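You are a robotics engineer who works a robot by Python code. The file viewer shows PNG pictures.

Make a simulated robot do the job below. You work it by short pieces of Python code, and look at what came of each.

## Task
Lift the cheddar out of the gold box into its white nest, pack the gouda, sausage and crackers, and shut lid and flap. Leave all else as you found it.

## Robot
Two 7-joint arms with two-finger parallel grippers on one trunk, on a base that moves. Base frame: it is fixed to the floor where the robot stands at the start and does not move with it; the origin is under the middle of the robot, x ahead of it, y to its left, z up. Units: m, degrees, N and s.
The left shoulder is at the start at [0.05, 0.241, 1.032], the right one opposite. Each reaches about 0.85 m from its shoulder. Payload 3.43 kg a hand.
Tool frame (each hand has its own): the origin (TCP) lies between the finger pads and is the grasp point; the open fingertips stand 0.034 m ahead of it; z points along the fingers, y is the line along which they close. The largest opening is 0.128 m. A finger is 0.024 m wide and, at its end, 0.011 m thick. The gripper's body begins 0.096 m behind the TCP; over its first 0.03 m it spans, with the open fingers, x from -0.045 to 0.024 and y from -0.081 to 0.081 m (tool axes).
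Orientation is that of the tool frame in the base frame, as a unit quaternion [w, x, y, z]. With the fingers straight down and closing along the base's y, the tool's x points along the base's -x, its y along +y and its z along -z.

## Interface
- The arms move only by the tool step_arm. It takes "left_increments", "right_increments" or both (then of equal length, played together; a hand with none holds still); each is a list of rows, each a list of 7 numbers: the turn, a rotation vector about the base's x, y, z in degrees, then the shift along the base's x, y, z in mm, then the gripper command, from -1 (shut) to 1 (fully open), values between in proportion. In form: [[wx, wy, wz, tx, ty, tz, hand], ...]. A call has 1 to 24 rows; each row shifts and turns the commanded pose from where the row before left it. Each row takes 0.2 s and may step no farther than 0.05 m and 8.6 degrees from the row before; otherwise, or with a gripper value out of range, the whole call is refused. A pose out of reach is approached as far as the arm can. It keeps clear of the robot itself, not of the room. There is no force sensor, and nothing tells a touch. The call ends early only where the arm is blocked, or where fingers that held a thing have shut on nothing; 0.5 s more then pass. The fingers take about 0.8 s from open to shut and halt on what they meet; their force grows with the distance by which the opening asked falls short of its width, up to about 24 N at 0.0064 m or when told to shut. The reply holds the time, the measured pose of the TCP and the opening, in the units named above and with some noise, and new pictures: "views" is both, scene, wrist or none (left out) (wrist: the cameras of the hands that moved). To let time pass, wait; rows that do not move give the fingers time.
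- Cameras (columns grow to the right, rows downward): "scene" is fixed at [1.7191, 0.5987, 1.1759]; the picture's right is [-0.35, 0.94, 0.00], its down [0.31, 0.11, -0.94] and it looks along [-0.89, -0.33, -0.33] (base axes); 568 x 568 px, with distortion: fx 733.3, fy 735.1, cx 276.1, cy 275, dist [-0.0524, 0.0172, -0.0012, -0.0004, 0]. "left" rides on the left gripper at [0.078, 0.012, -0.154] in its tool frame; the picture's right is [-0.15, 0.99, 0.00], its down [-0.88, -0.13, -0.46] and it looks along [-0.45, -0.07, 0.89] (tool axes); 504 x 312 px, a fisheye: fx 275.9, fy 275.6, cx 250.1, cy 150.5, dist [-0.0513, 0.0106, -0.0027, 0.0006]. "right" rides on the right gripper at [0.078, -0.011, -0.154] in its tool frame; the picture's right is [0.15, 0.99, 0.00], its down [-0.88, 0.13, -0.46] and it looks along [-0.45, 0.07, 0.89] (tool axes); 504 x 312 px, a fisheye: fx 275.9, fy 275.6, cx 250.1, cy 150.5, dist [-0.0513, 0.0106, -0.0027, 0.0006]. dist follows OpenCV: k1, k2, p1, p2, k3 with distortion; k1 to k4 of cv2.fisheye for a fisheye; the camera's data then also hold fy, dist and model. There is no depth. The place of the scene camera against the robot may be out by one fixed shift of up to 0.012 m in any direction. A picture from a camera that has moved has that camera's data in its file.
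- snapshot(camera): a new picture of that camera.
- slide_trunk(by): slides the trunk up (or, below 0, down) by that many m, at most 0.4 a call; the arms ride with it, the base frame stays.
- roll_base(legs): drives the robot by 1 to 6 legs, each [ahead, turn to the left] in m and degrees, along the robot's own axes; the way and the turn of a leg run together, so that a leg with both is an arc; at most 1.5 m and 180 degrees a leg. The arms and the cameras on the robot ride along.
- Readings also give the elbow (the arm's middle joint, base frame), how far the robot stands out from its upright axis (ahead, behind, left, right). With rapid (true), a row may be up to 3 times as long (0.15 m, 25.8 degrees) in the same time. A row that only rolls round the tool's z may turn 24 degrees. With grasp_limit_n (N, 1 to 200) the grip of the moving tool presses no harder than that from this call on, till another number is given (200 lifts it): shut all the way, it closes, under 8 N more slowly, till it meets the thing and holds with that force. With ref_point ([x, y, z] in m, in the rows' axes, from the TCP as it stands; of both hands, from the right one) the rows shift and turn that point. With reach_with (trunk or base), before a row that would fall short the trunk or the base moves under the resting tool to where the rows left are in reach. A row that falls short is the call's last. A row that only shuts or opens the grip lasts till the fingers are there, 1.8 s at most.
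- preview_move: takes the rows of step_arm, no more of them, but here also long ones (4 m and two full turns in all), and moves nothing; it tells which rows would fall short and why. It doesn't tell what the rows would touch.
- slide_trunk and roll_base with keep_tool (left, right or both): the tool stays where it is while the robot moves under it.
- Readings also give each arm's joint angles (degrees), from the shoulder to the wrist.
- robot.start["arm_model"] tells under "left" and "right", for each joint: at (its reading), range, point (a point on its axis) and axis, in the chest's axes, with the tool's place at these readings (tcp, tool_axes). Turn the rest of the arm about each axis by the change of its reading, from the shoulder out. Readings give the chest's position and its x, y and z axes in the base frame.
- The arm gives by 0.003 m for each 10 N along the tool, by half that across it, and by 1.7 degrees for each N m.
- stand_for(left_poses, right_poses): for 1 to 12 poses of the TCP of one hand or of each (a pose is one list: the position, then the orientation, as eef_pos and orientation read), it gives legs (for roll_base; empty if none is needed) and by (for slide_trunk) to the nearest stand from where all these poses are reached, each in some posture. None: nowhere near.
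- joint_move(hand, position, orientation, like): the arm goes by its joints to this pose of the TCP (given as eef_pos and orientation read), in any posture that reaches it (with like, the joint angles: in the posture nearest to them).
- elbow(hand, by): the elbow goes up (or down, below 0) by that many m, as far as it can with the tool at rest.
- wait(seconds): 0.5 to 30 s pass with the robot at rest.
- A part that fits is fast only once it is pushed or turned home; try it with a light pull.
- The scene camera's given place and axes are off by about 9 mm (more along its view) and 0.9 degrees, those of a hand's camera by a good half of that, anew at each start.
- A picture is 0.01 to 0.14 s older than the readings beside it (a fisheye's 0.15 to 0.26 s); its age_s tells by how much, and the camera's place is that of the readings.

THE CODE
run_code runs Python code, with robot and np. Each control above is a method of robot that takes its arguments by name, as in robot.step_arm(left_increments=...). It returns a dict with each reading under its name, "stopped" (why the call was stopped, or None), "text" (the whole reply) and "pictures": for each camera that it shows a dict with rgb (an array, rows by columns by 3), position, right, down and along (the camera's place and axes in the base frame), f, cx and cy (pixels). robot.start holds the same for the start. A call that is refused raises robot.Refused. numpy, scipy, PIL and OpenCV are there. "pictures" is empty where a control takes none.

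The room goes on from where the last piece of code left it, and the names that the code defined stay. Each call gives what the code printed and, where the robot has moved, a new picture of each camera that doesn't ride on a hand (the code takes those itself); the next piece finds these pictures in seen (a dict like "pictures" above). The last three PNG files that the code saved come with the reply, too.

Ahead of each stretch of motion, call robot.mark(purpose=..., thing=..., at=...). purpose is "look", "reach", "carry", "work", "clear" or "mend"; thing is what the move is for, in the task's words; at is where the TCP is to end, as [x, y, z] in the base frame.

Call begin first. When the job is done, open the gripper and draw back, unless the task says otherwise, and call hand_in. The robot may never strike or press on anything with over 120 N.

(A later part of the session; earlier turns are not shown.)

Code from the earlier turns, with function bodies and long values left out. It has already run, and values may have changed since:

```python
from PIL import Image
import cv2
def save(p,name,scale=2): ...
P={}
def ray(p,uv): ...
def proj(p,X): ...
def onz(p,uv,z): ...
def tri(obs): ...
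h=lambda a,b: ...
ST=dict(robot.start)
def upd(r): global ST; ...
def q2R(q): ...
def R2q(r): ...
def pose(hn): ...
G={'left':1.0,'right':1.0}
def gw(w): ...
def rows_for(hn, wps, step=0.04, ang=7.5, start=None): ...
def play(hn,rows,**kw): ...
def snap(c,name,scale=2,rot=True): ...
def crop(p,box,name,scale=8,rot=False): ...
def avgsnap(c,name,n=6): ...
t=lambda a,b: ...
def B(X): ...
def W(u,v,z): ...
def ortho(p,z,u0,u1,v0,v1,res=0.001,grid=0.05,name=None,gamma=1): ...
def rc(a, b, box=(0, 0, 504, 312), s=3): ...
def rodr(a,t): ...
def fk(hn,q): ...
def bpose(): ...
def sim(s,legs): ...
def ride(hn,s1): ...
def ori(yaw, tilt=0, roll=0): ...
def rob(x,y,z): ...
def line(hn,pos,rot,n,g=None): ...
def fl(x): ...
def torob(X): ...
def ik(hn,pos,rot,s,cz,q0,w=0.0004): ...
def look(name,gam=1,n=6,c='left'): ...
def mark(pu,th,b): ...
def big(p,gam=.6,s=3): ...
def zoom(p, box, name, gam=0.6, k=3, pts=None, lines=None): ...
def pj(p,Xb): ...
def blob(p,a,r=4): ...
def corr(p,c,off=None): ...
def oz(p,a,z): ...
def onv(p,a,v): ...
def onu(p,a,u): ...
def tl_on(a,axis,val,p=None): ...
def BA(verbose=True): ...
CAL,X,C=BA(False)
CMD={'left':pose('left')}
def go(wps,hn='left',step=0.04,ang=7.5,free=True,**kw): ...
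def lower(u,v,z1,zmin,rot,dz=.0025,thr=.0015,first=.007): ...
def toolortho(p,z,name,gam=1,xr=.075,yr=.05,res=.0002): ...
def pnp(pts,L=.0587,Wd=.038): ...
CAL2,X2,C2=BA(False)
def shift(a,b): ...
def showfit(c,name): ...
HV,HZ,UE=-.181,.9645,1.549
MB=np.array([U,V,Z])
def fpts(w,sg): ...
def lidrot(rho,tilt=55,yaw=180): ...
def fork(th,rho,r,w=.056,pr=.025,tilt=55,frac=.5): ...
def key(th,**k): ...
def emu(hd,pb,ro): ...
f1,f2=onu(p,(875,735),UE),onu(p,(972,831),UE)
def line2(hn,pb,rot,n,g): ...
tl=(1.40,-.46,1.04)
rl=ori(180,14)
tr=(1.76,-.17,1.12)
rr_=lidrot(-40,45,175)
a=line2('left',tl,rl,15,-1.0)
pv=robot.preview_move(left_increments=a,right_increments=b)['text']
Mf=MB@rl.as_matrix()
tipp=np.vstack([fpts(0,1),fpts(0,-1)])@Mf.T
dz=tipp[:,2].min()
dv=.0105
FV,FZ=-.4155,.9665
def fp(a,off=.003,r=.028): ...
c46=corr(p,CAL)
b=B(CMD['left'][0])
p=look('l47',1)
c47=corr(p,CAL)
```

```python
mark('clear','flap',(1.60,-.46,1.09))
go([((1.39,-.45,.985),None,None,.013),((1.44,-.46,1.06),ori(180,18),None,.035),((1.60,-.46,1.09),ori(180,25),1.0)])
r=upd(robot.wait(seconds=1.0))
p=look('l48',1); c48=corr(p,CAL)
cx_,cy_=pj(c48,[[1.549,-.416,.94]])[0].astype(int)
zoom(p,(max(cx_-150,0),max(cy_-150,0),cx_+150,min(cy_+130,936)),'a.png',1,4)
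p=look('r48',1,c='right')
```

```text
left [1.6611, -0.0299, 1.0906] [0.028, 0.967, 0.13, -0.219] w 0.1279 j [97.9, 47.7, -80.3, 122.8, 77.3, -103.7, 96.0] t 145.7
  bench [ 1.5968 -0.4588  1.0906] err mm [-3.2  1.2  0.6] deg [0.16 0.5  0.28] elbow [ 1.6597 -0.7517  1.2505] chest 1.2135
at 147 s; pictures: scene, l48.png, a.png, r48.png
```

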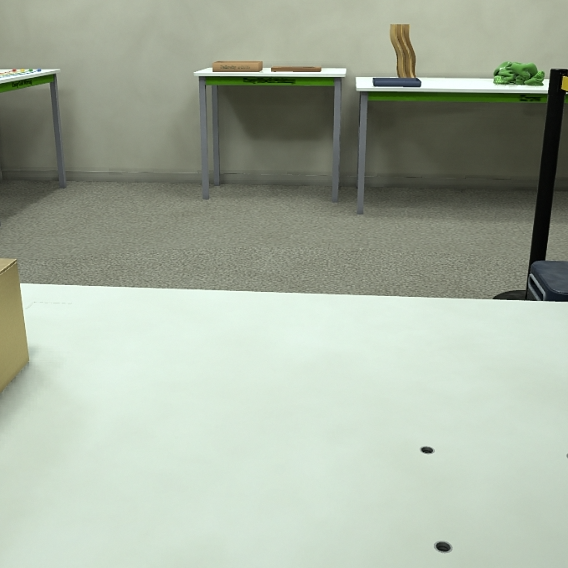

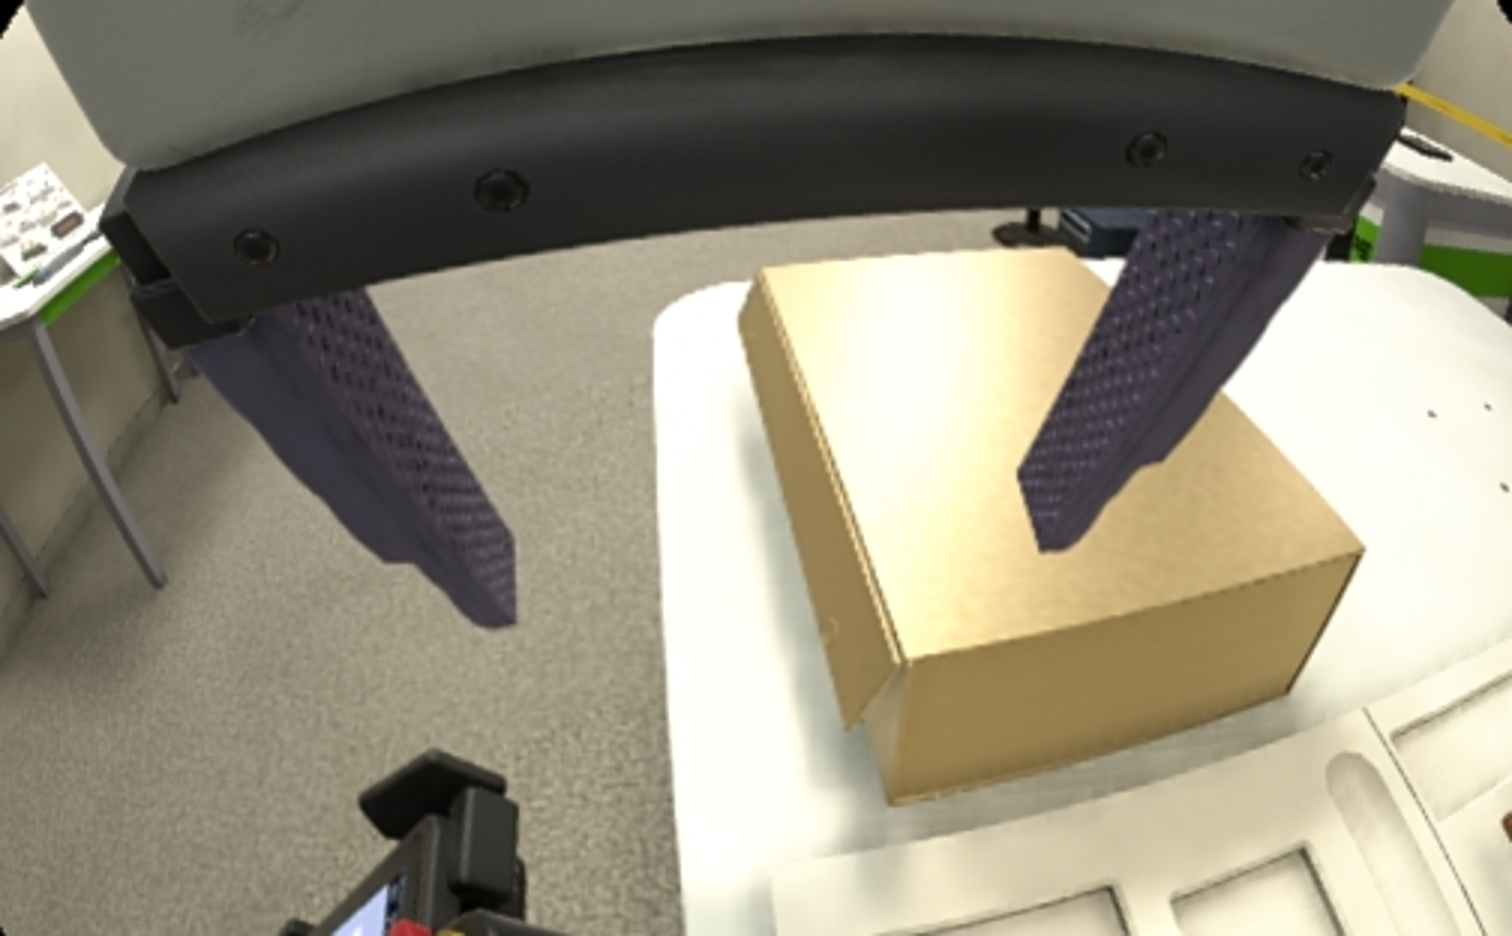

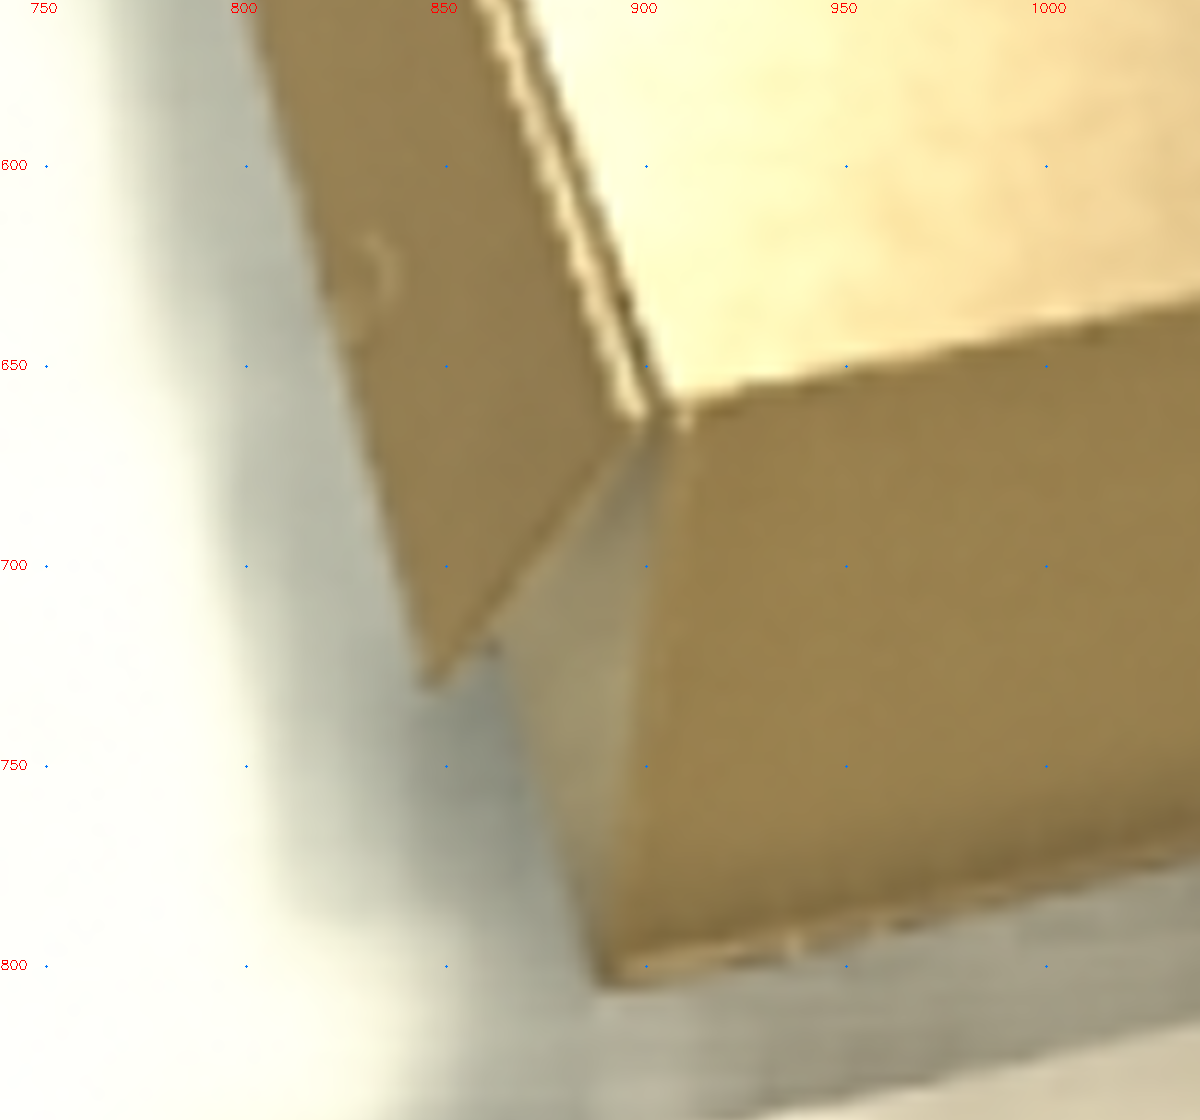

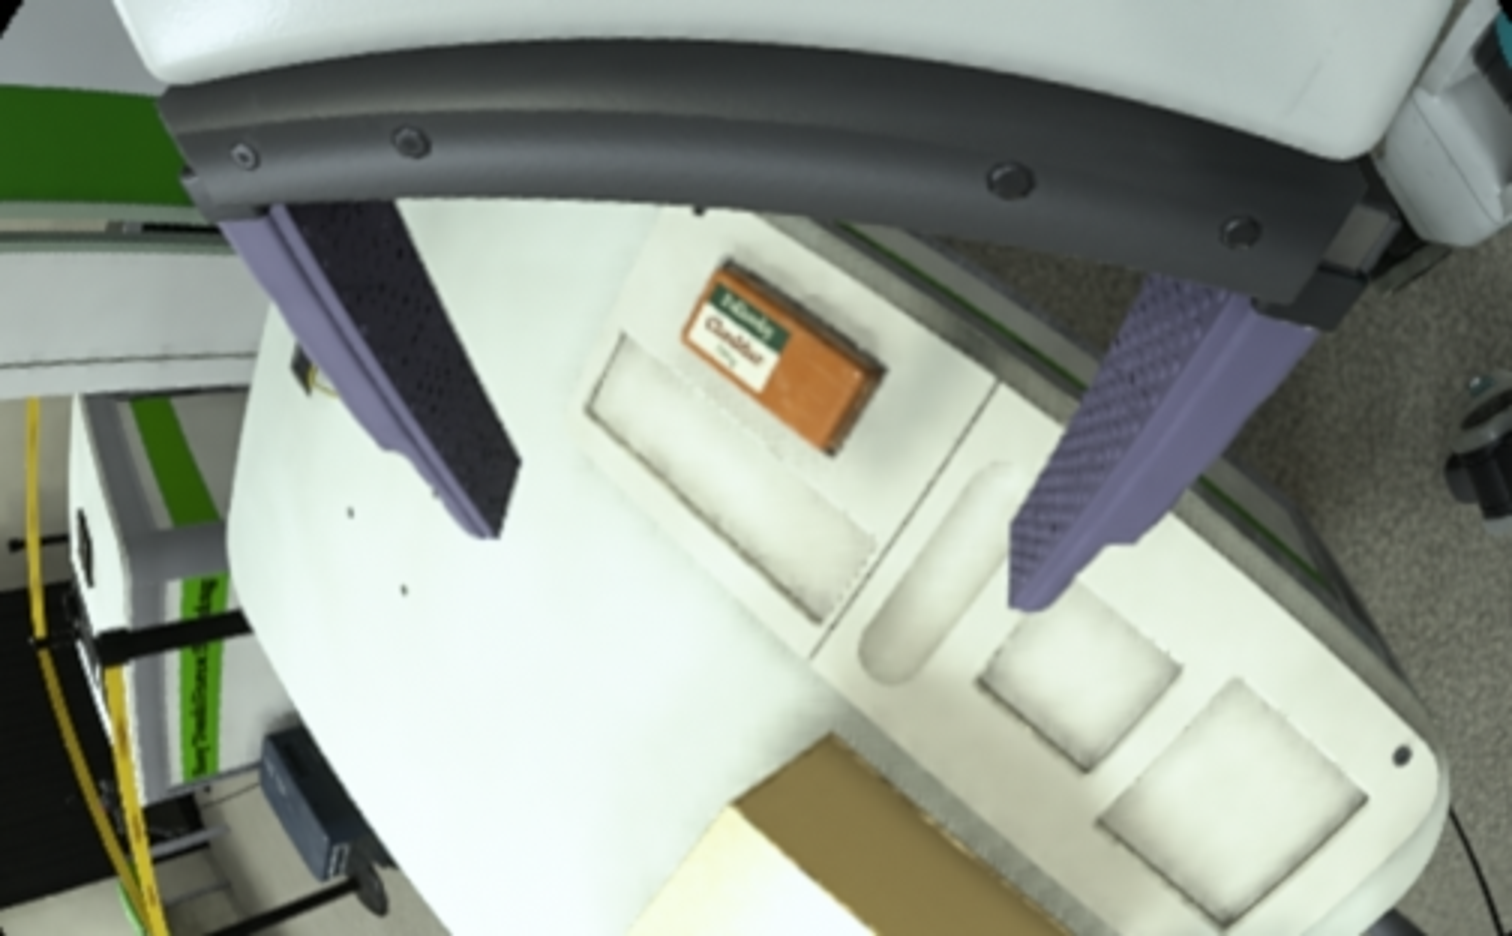

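```python
print('wall',onu(c48,(908,664),UE),oz(c48,(888,806),.861),oz(c48,(862,722),.861),oz(c47,(874,930),.861),oz(c47,(806,610),.861),'flap',onu(c48,(894,662),UE),onu(c48,(844,730),UE))
rl2=ori(180,14,-8); Mf=MB@rl2.as_matrix(); tipo=Mf@np.array([0,-.010,.034]); print(tipo)
def tp(v,z): return np.array([1.378,v,z])-tipo
mark('mend','flap',tp(-.413,.934))
go([((1.43,-.465,1.05),ori(180,16,-6),-1),(tp(-.443,.953),rl2,None,.025),(tp(-.433,.940),None,None),(tp(-.423,.9345),None,None),(tp(-.4165,.934),None,None),(tp(-.4135,.934),None,None,.0015)],free=False)
p=look('l49',1); c49=corr(p,CAL)
Image.fromarray(np.hstack([ortho(c,z,1.36,1.50,-.45,-.39,.0002,.01,None,1) for c in (c47,c49) for z in (.968,.927)])).save('a.png')
```

```text
wall [ 1.549  -0.4106  0.966 ] [ 1.5486 -0.4112  0.861 ] [ 1.4985 -0.4129  0.861 ] [ 1.4589 -0.4144  0.861 ] [ 1.346  -0.4153  0.861 ] flap [ 1.549  -0.416   0.9685] [ 1.549  -0.4334  0.931 ]
[-0.0082  0.0145 -0.0313]
left [1.4484, -0.0589, 0.9647] [-0.05, 0.981, 0.14, -0.128] w 0.0 j [82.4, 34.7, -80.2, 62.2, 75.6, -77.4, 53.0] t 149.6
  bench [ 1.3838 -0.4318  0.9647] err mm [-2.4 -3.8 -0.6] deg [-0.31 -0.17  0.29] elbow [ 1.6454 -0.6826  1.1842] chest 1.2158
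at 150 s; pictures: scene, l49.png, a.png
```

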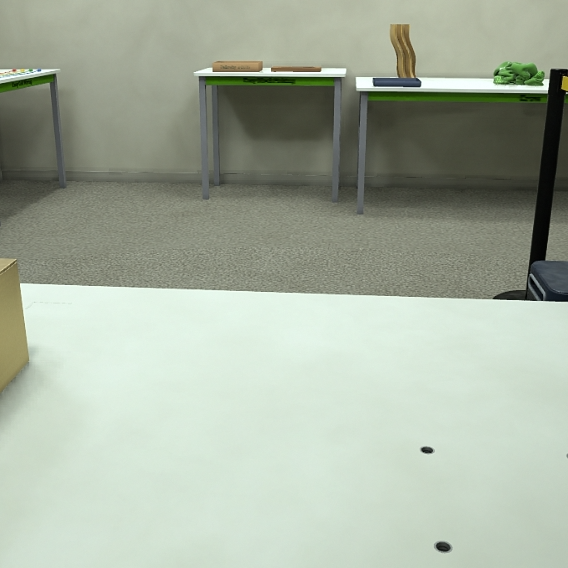

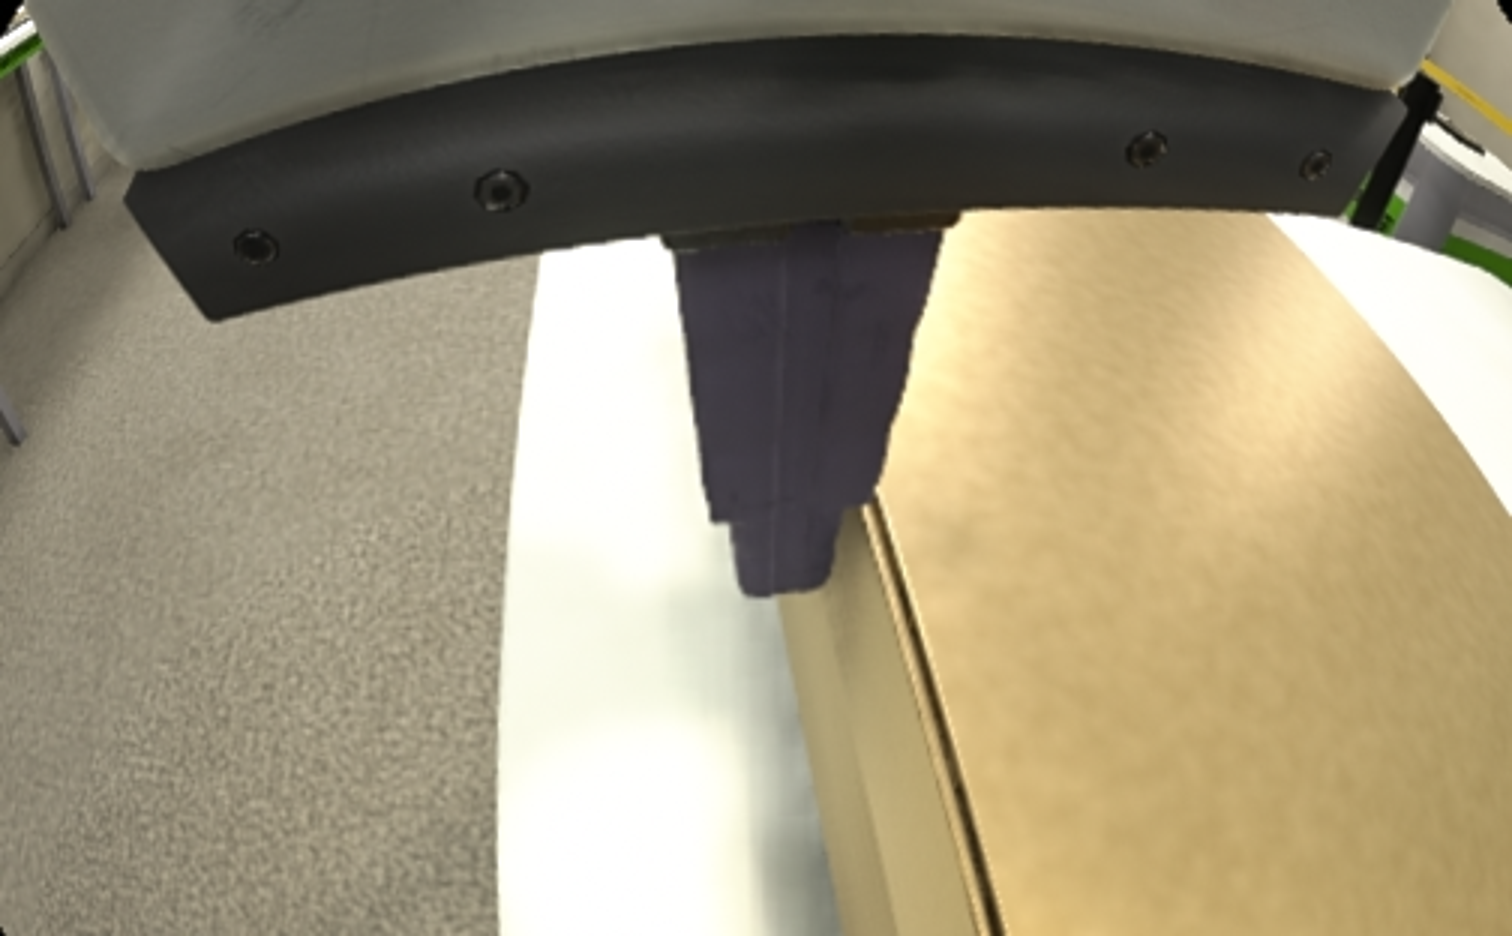

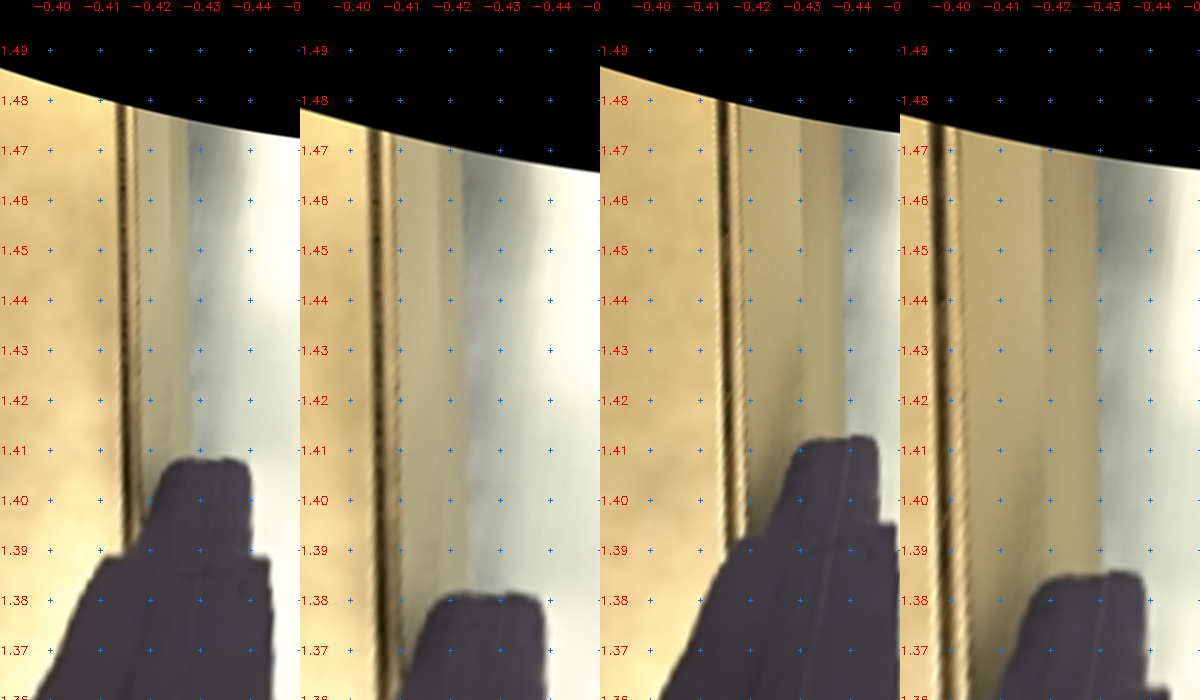

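```python
p=avgsnap('right','r49'); s49=avgsnap('scene','s49')
a=big(P['r48'],1)[660:936,600:1200]; b=big(P['r49'],1)[660:936,600:1200]
d=np.clip(128+3*(b.astype(int)-a),0,255).astype(np.uint8)
Image.fromarray(np.vstack([a,b,d])).save('a.png')
zoom(P['r43'],(680,640,1250,936),'b.png',2.0,2)
print(oz(c49,(838,930),.861),oz(c49,(778,610),.861))
```

```text
[ 1.457  -0.4156  0.861 ] [ 1.3478 -0.4164  0.861 ]
at 150 s; pictures: a.png, b.png
```

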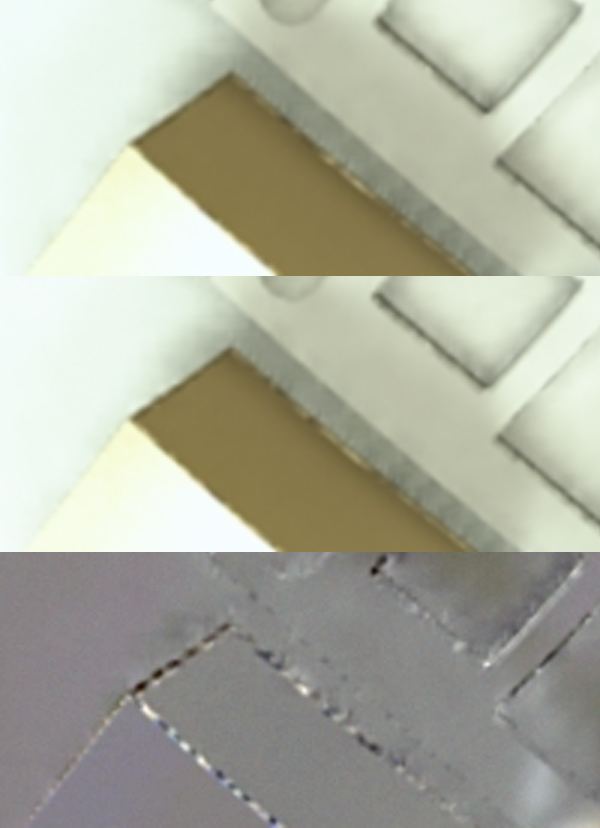

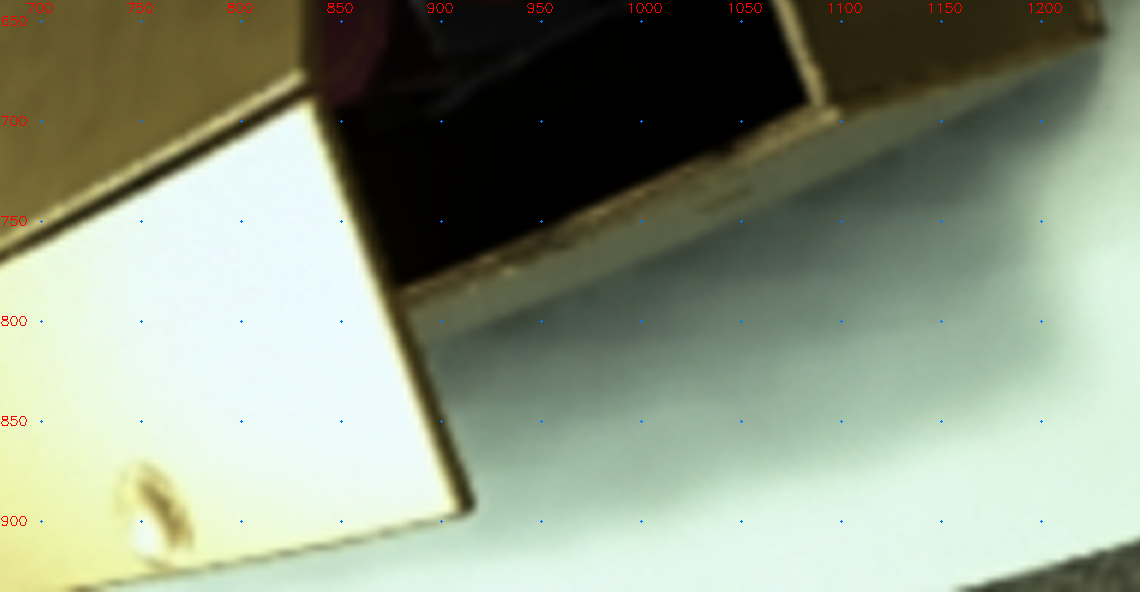

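```python
mark('clear','flap',tp(-.43,.934))
go([(tp(-.43,.934),None,None,.006)])
r=upd(robot.wait(seconds=0.5))
p=look('l50',1); c50=corr(p,CAL)
Image.fromarray(np.hstack([ortho(c,z,1.36,1.50,-.45,-.39,.0002,.01,None,1) for c in (c49,c50) for z in (.968,.927)])).save('a.png')
```

```text
left [1.4518, -0.0713, 0.9654] [-0.055, 0.98, 0.138, -0.131] w 0.0 j [83.3, 37.6, -82.1, 64.7, 77.5, -76.1, 52.7] t 150.7
  bench [ 1.3839 -0.4446  0.9654] err mm [-2.3 -0.1  0.1] deg [0.28 0.13 0.02] elbow [ 1.6458 -0.6976  1.1851] chest 1.2142
at 151 s; pictures: scene, l50.png, a.png
```

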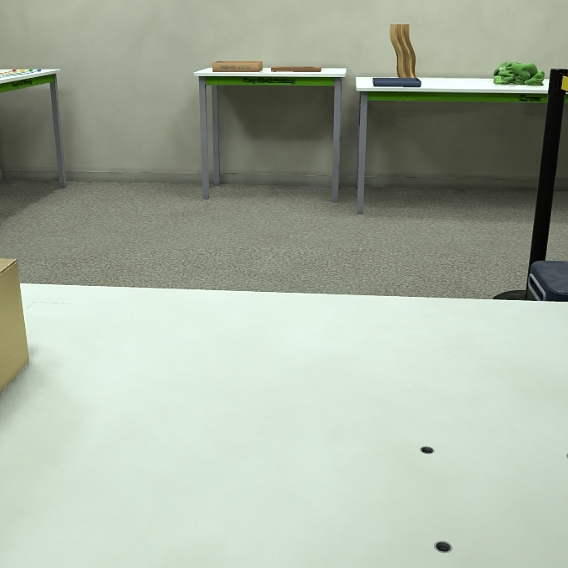

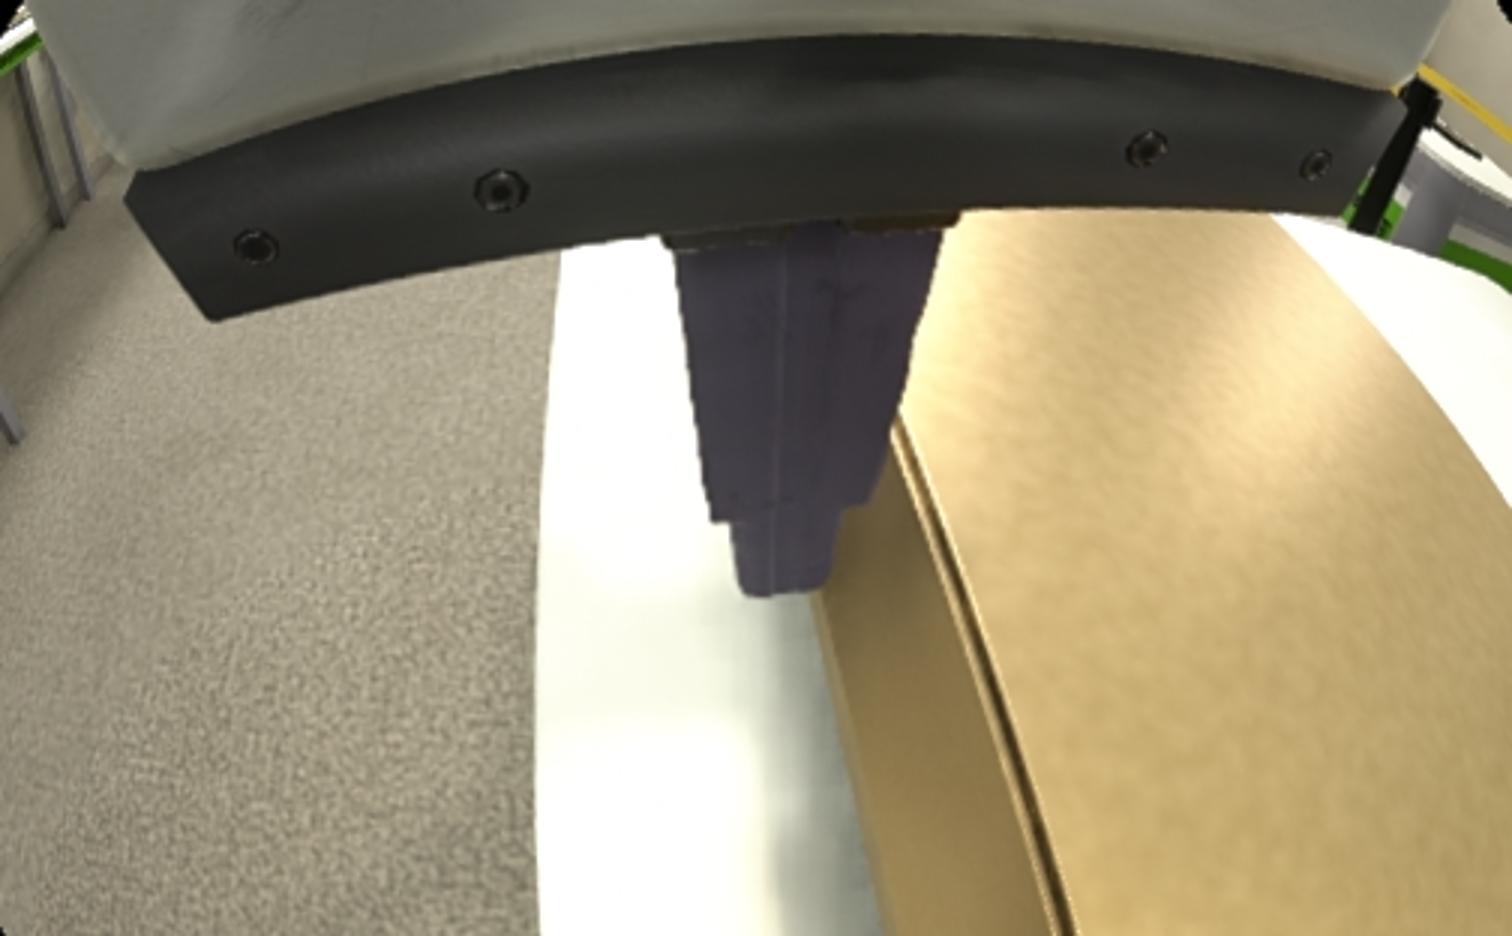

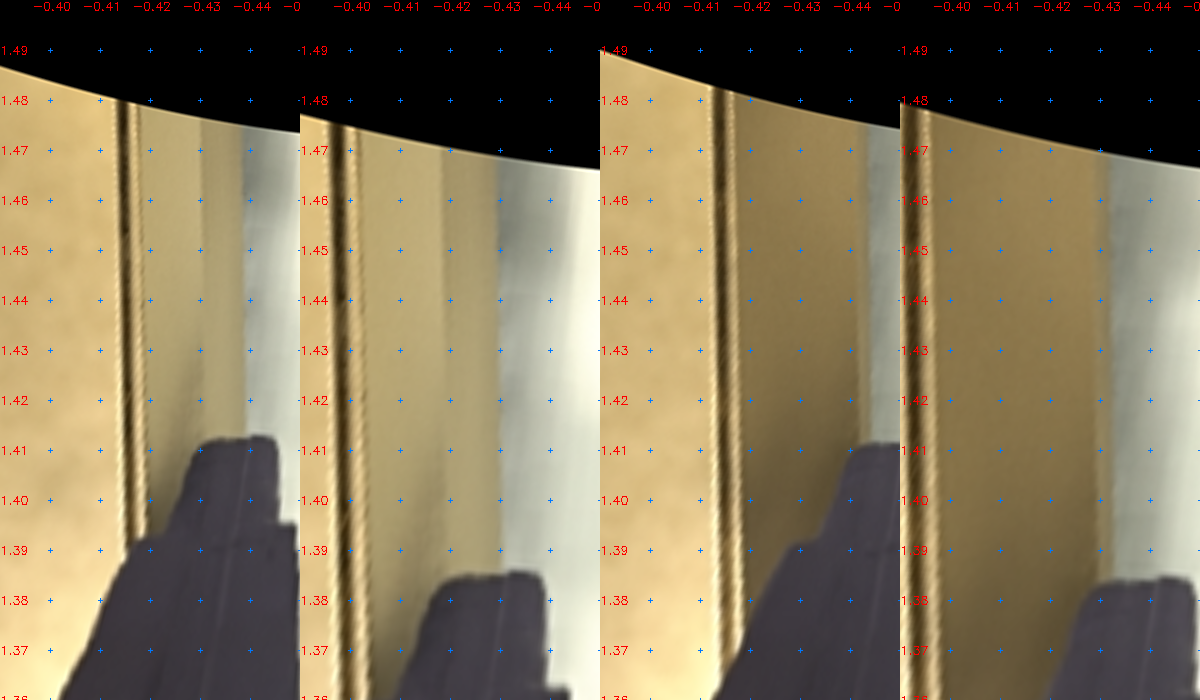

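```python
def planeview(p,org,e1,e2,l1,l2,res,gam=1):
    a,b=np.meshgrid(np.arange(0,l1,res),np.arange(0,l2,res)); Xb=np.array(org)+a[...,None]*np.array(e1)+b[...,None]*np.array(e2)
    uv=proj(p,Xb.reshape(-1,3)@MB).reshape(*a.shape,2).astype(np.float32)
    return cv2.remap((255*(p['rgb']/255.)**gam).astype(np.uint8),uv[...,0],uv[...,1],cv2.INTER_CUBIC)
Image.fromarray(np.vstack([planeview(c,(UE,-.45,.985),(0,1,0),(0,0,-1),.285,.05,.0002,1.3) for c in (c48,P['r44'],corr(P['l27'],CAL))])).save('a.png')
zoom(P['r44'],(760,620,1110,900),'b.png',1.2,4)
def online(p,a,f1,f2):
    o,d=ray(p,rc(*a)); o=B(o); d=B(d); n=np.cross([1,0,0],f2-f1); x=o+d*((f1-o)@n)/(d@n); return x[0],np.linalg.norm((x-f1)[1:])
print(online(P['r44'],(847,847),f1,f2),online(P['r44'],(551,898),f1,f2),online(c48,(828,628),onu(c48,(894,662),UE),onu(c48,(844,730),UE)))
s=avgsnap('scene','s50'); crop(s,(0,240,60,300),'c.png',12)
```

```text
(np.float64(1.5001414023649104), np.float64(0.03741859884686978)) (np.float64(1.222827120200424), np.float64(0.04446366258950876)) (np.float64(1.5003550925291362), np.float64(0.03462413382529979))
at 151 s; pictures: a.png, b.png, c.png
```

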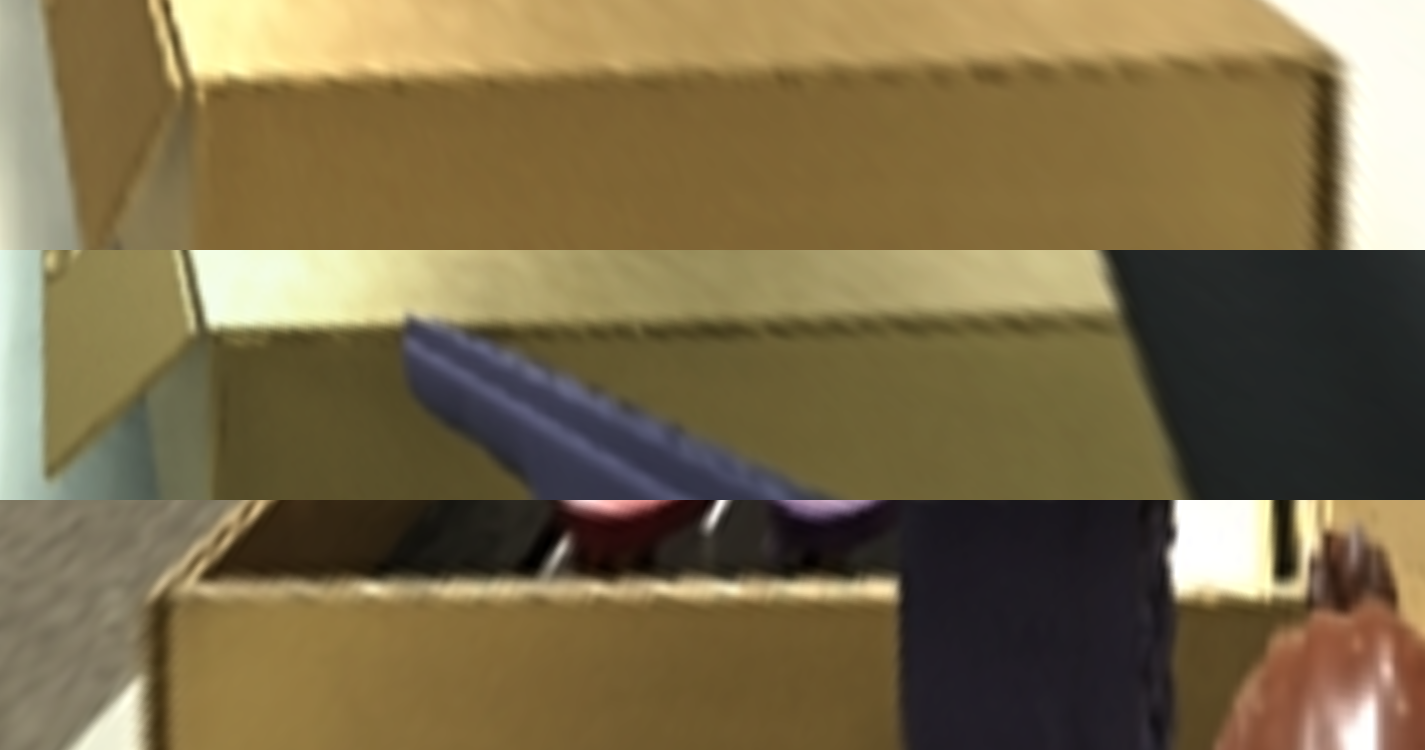

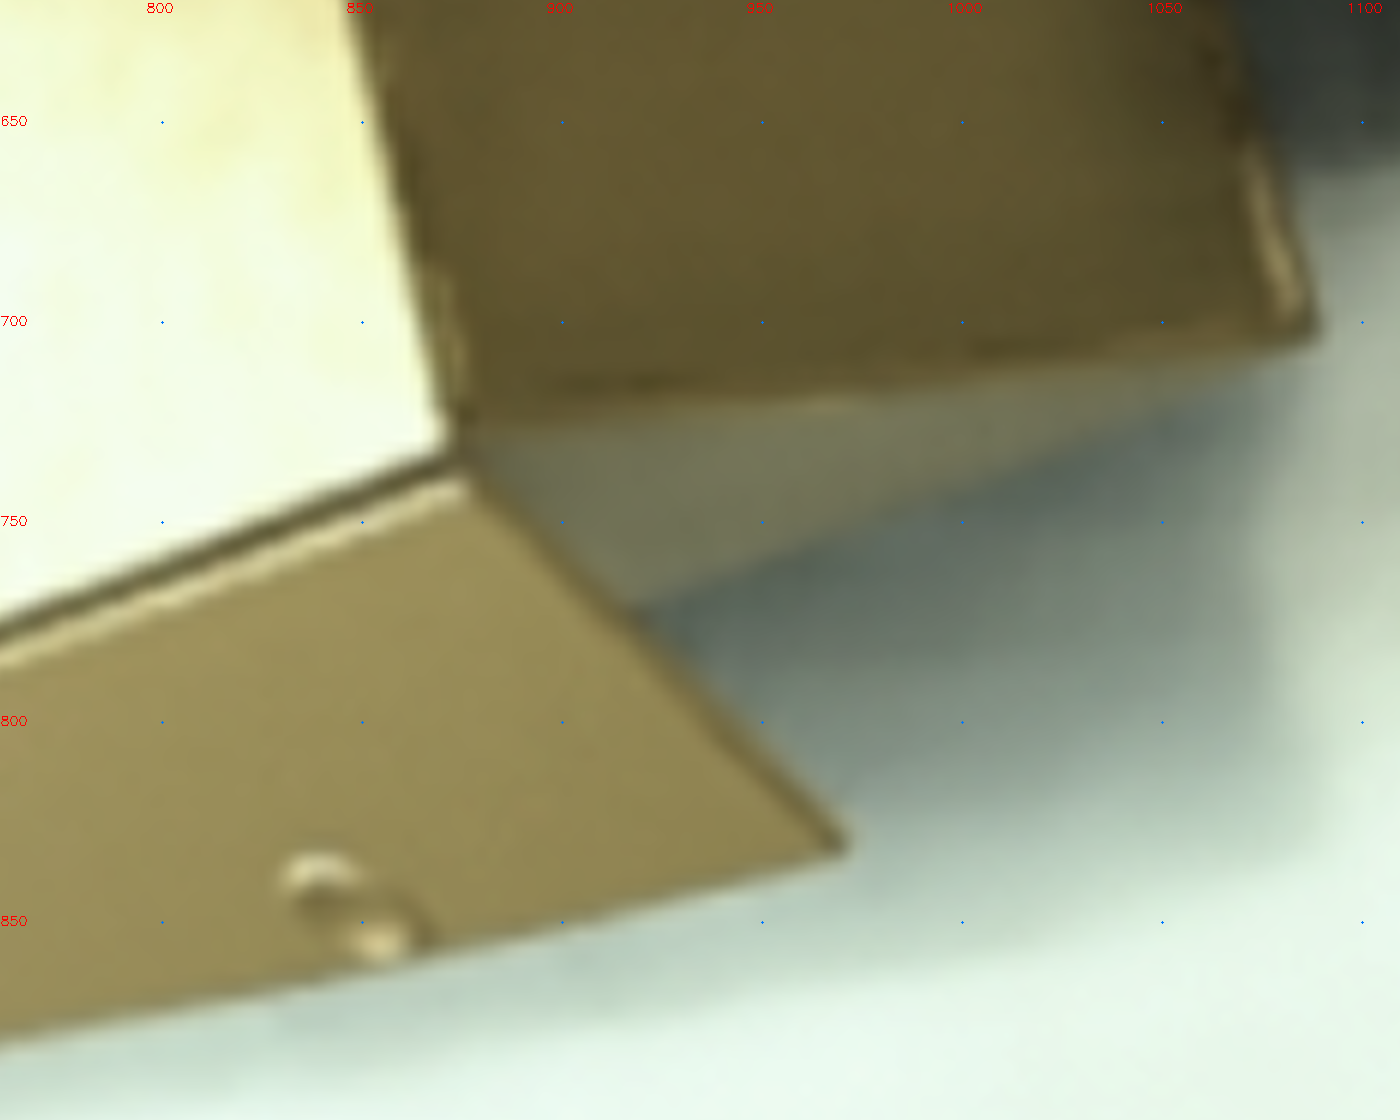

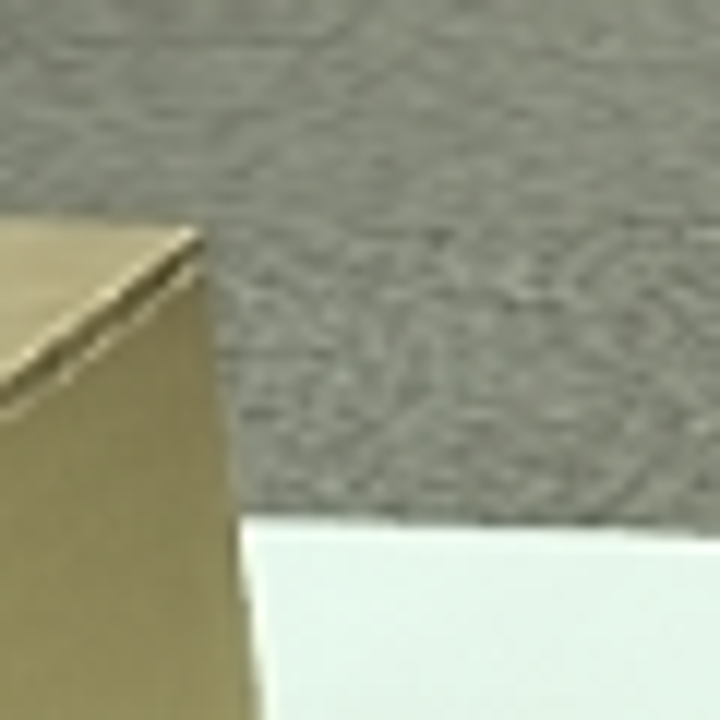

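```python
mark('work','flap',tp(-.413,.934))
go([(tp(-.4175,.934),None,None,.007),(tp(-.4075,.934),None,None,.0025)],free=False)
p=look('l51',1); c51=corr(p,CAL)
Image.fromarray(np.hstack([ortho(c,z,1.36,1.50,-.44,-.395,.0002,.01,None,1) for c in (c49,c51) for z in (.968,.925,.861)])).save('a.png')
```

```text
left [1.4478, -0.0508, 0.9632] [-0.051, 0.981, 0.139, -0.129] w 0.0 j [83.5, 33.8, -82.1, 61.6, 76.8, -76.6, 53.6] t 152.7
  bench [ 1.3853 -0.4238  0.9632] err mm [-0.9 -1.8 -2.1] deg [-0.29 -0.11  0.16] elbow [ 1.6448 -0.6787  1.1878] chest 1.2142
at 153 s; pictures: scene, l51.png, a.png
```

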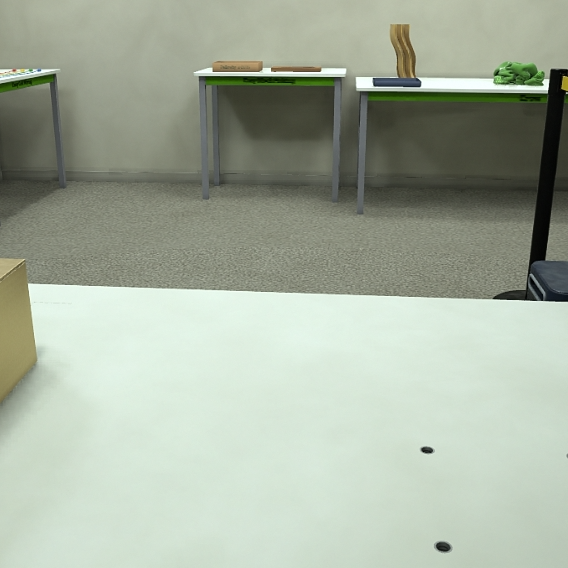

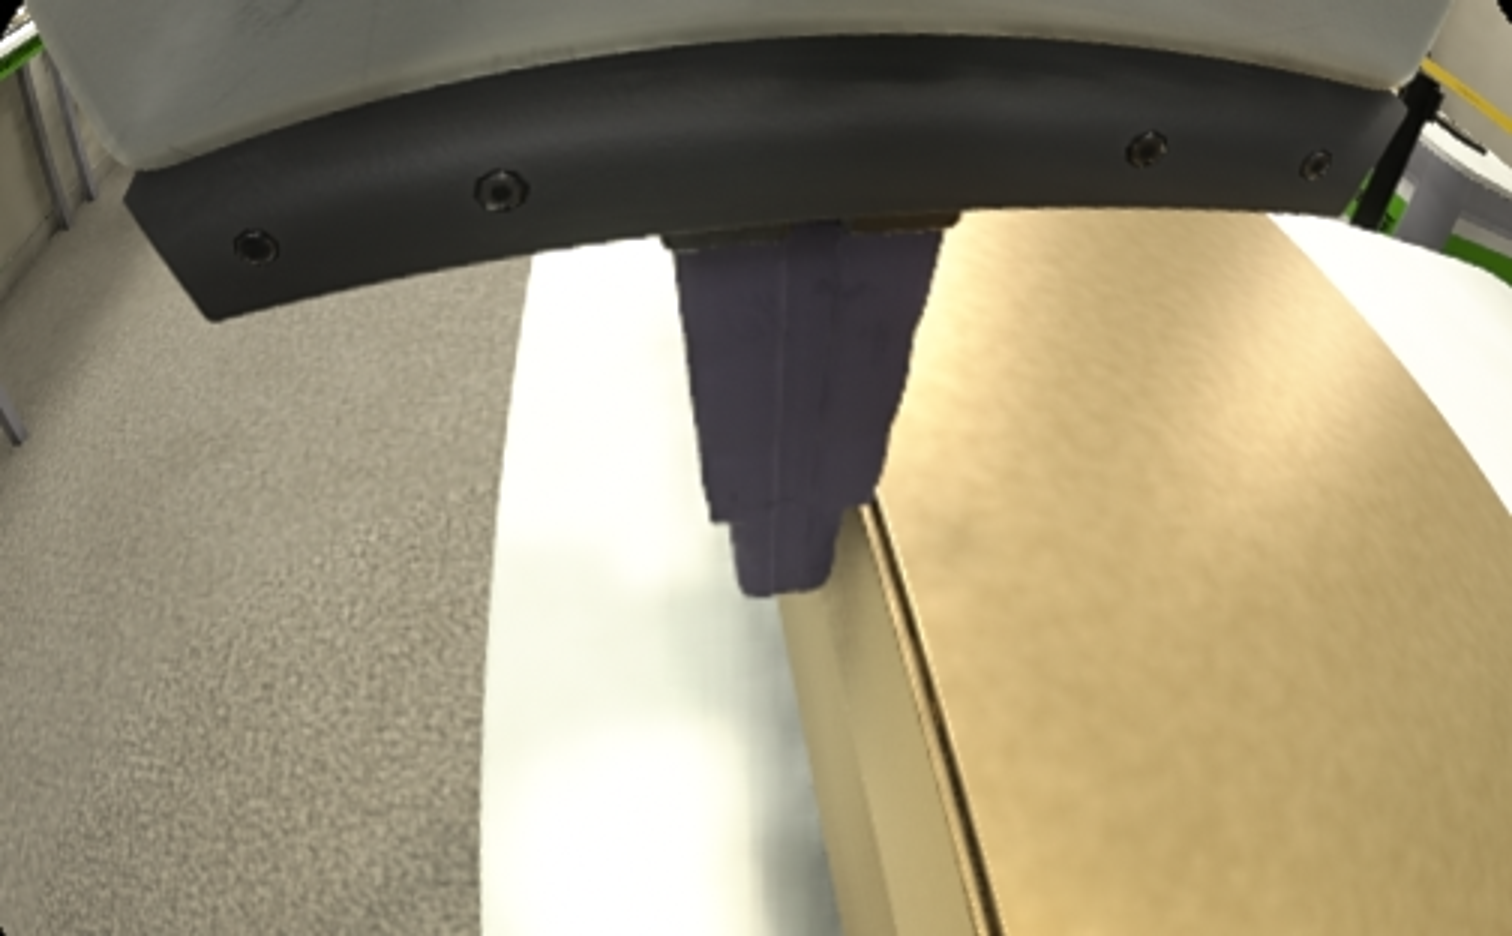

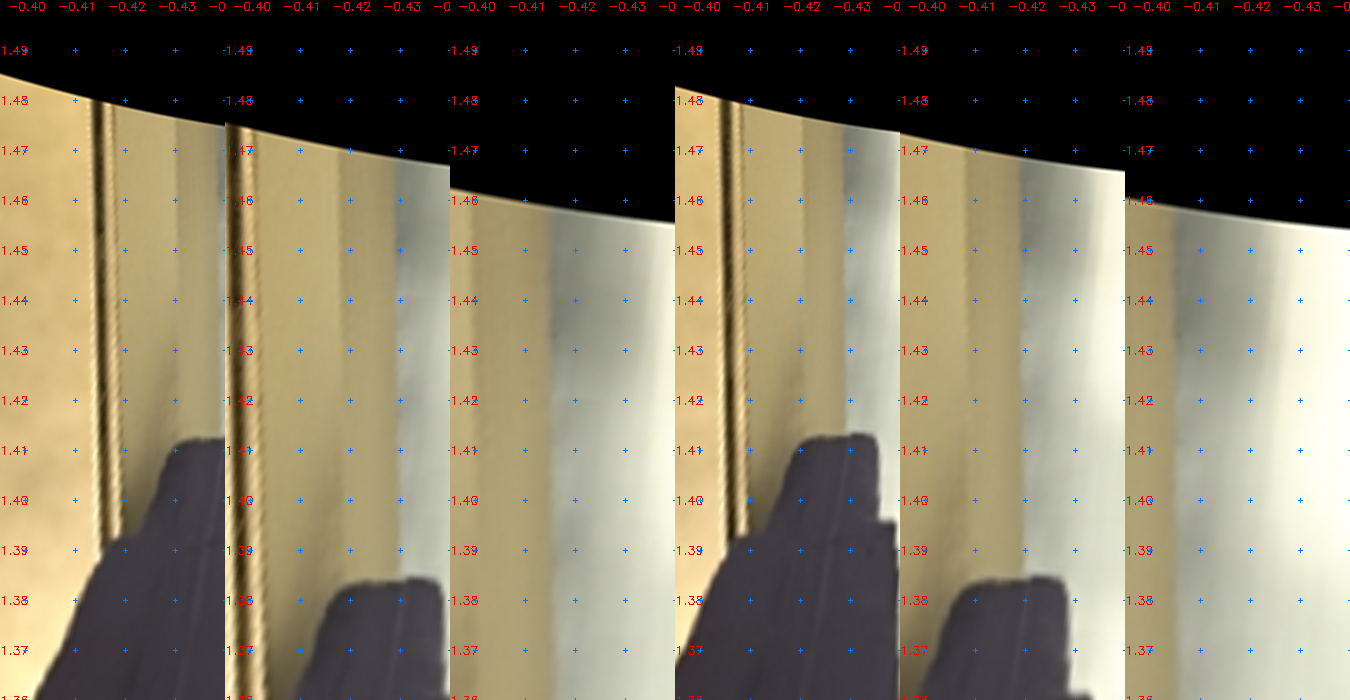

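```python
def rawzoom(p,box,k=14,gam=1.3):
    im=(255*(p['rgb']/255.)**gam).astype(np.uint8)[::-1,::-1]; x0,y0,x1,y1=[v//3 for v in box]
    return cv2.resize(im[y0:y1,x0:x1],None,fx=k,fy=k,interpolation=cv2.INTER_LANCZOS4)
Image.fromarray(np.hstack([rawzoom(P['l48'],(870,600,1020,720)),rawzoom(P['l48'],(1240,510,1390,630))])).save('a.png')
bx=(190,140,320,240)
Y,e=tri([(C2['l8'],rc(541,753)),(C2['l5'],rc(567,775,bx,11)),(P['r42'],rc(1210,538))]);print('divider',B(Y),e)
Y,e=tri([(C2['l8'],rc(593,673)),(C2['l5'],rc(682,678,bx,11)),(P['r42'],rc(1150,583))]);print('jar',B(Y),e)
Y,e=tri([(C2['l8'],rc(490,832)),(C2['l5'],rc(452,858,bx,11)),(P['r42'],rc(1272,492)),(P['r43'],rc(928,578))]);print('jar',B(Y),e)
# box's near end, from its foot
A=oz(c48,(888,806),.861);Bk=oz(c48,(1289,693),.861);print(A,Bk,np.linalg.norm(A-Bk))
print('front',onu(c48,(906,660),A[0]),onu(c48,(909,666),A[0]),'back',onu(c48,(1364,548),Bk[0]))
print(B(c48['position']))
```

```text
divider [ 1.4616 -0.3269  0.9372] [np.float64(2.4), np.float64(1.0), np.float64(2.2)]
jar [ 1.4362 -0.3001  0.9406] [np.float64(2.4), np.float64(0.7), np.float64(1.8)]
jar [ 1.4919 -0.3494  0.945 ] [np.float64(3.4), np.float64(1.6), np.float64(3.3), np.float64(3.3)]
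[ 1.5486 -0.4112  0.861 ] [ 1.5457 -0.1752  0.861 ] 0.236033128350321
front [ 1.5486 -0.4114  0.968 ] [ 1.5486 -0.41    0.9642] back [ 1.5457 -0.1781  0.9698]
[ 1.7287 -0.4744  1.1955]
at 153 s; pictures: a.png
```

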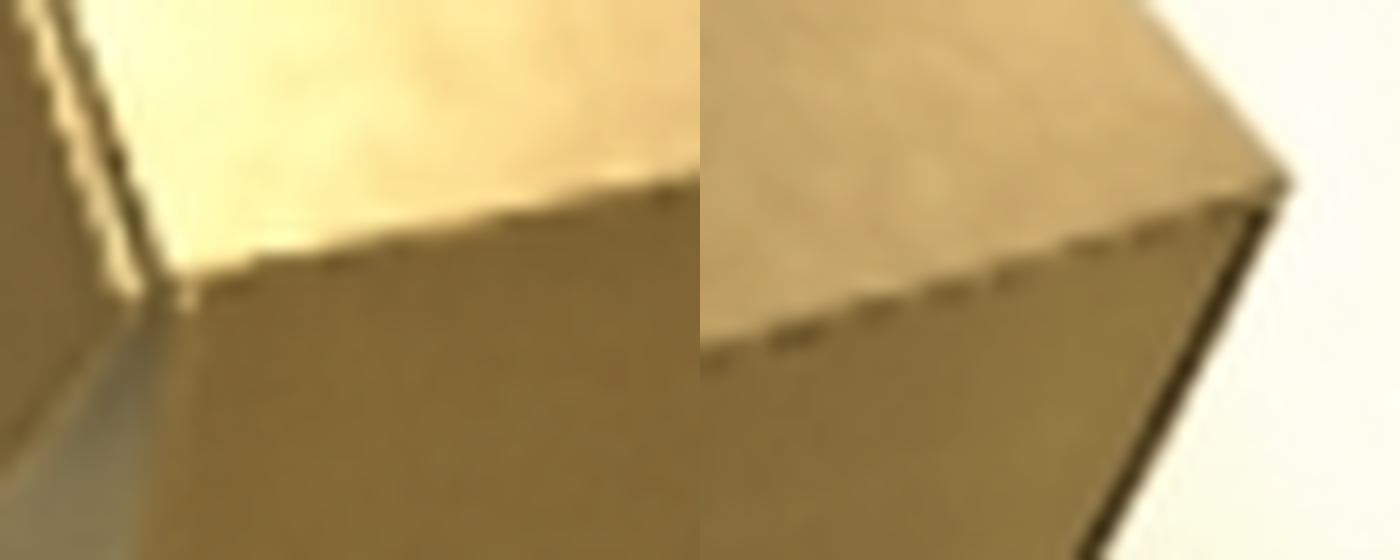

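```python
rb=lidrot(0,50)
mark('reach','gold box',(1.41,-.158,.974))
go([((1.44,-.148,1.03),rb,-1),((1.41,-.150,.974),rb,None,.022)],hn='right')
p=look('r52',1,c='right')
ortho(p,.9685,1.28,1.50,-.22,-.11,.00025,.01,'a.png',1);
```

```text
right [1.3996, 0.2209, 0.9758] [-0.418, -0.119, 0.899, -0.055] w 0.0 j [90.7, 4.3, -113.0, 49.8, -104.9, 28.4, 39.8] t 156.0
  bench [ 1.4091 -0.1489  0.9758] err mm [-0.9  1.1  1.8] deg [ 0.03 -0.13  0.06] elbow [ 1.8681 -0.0738  1.2108] chest 1.2145
at 156 s; pictures: scene, r52.png, a.png
```

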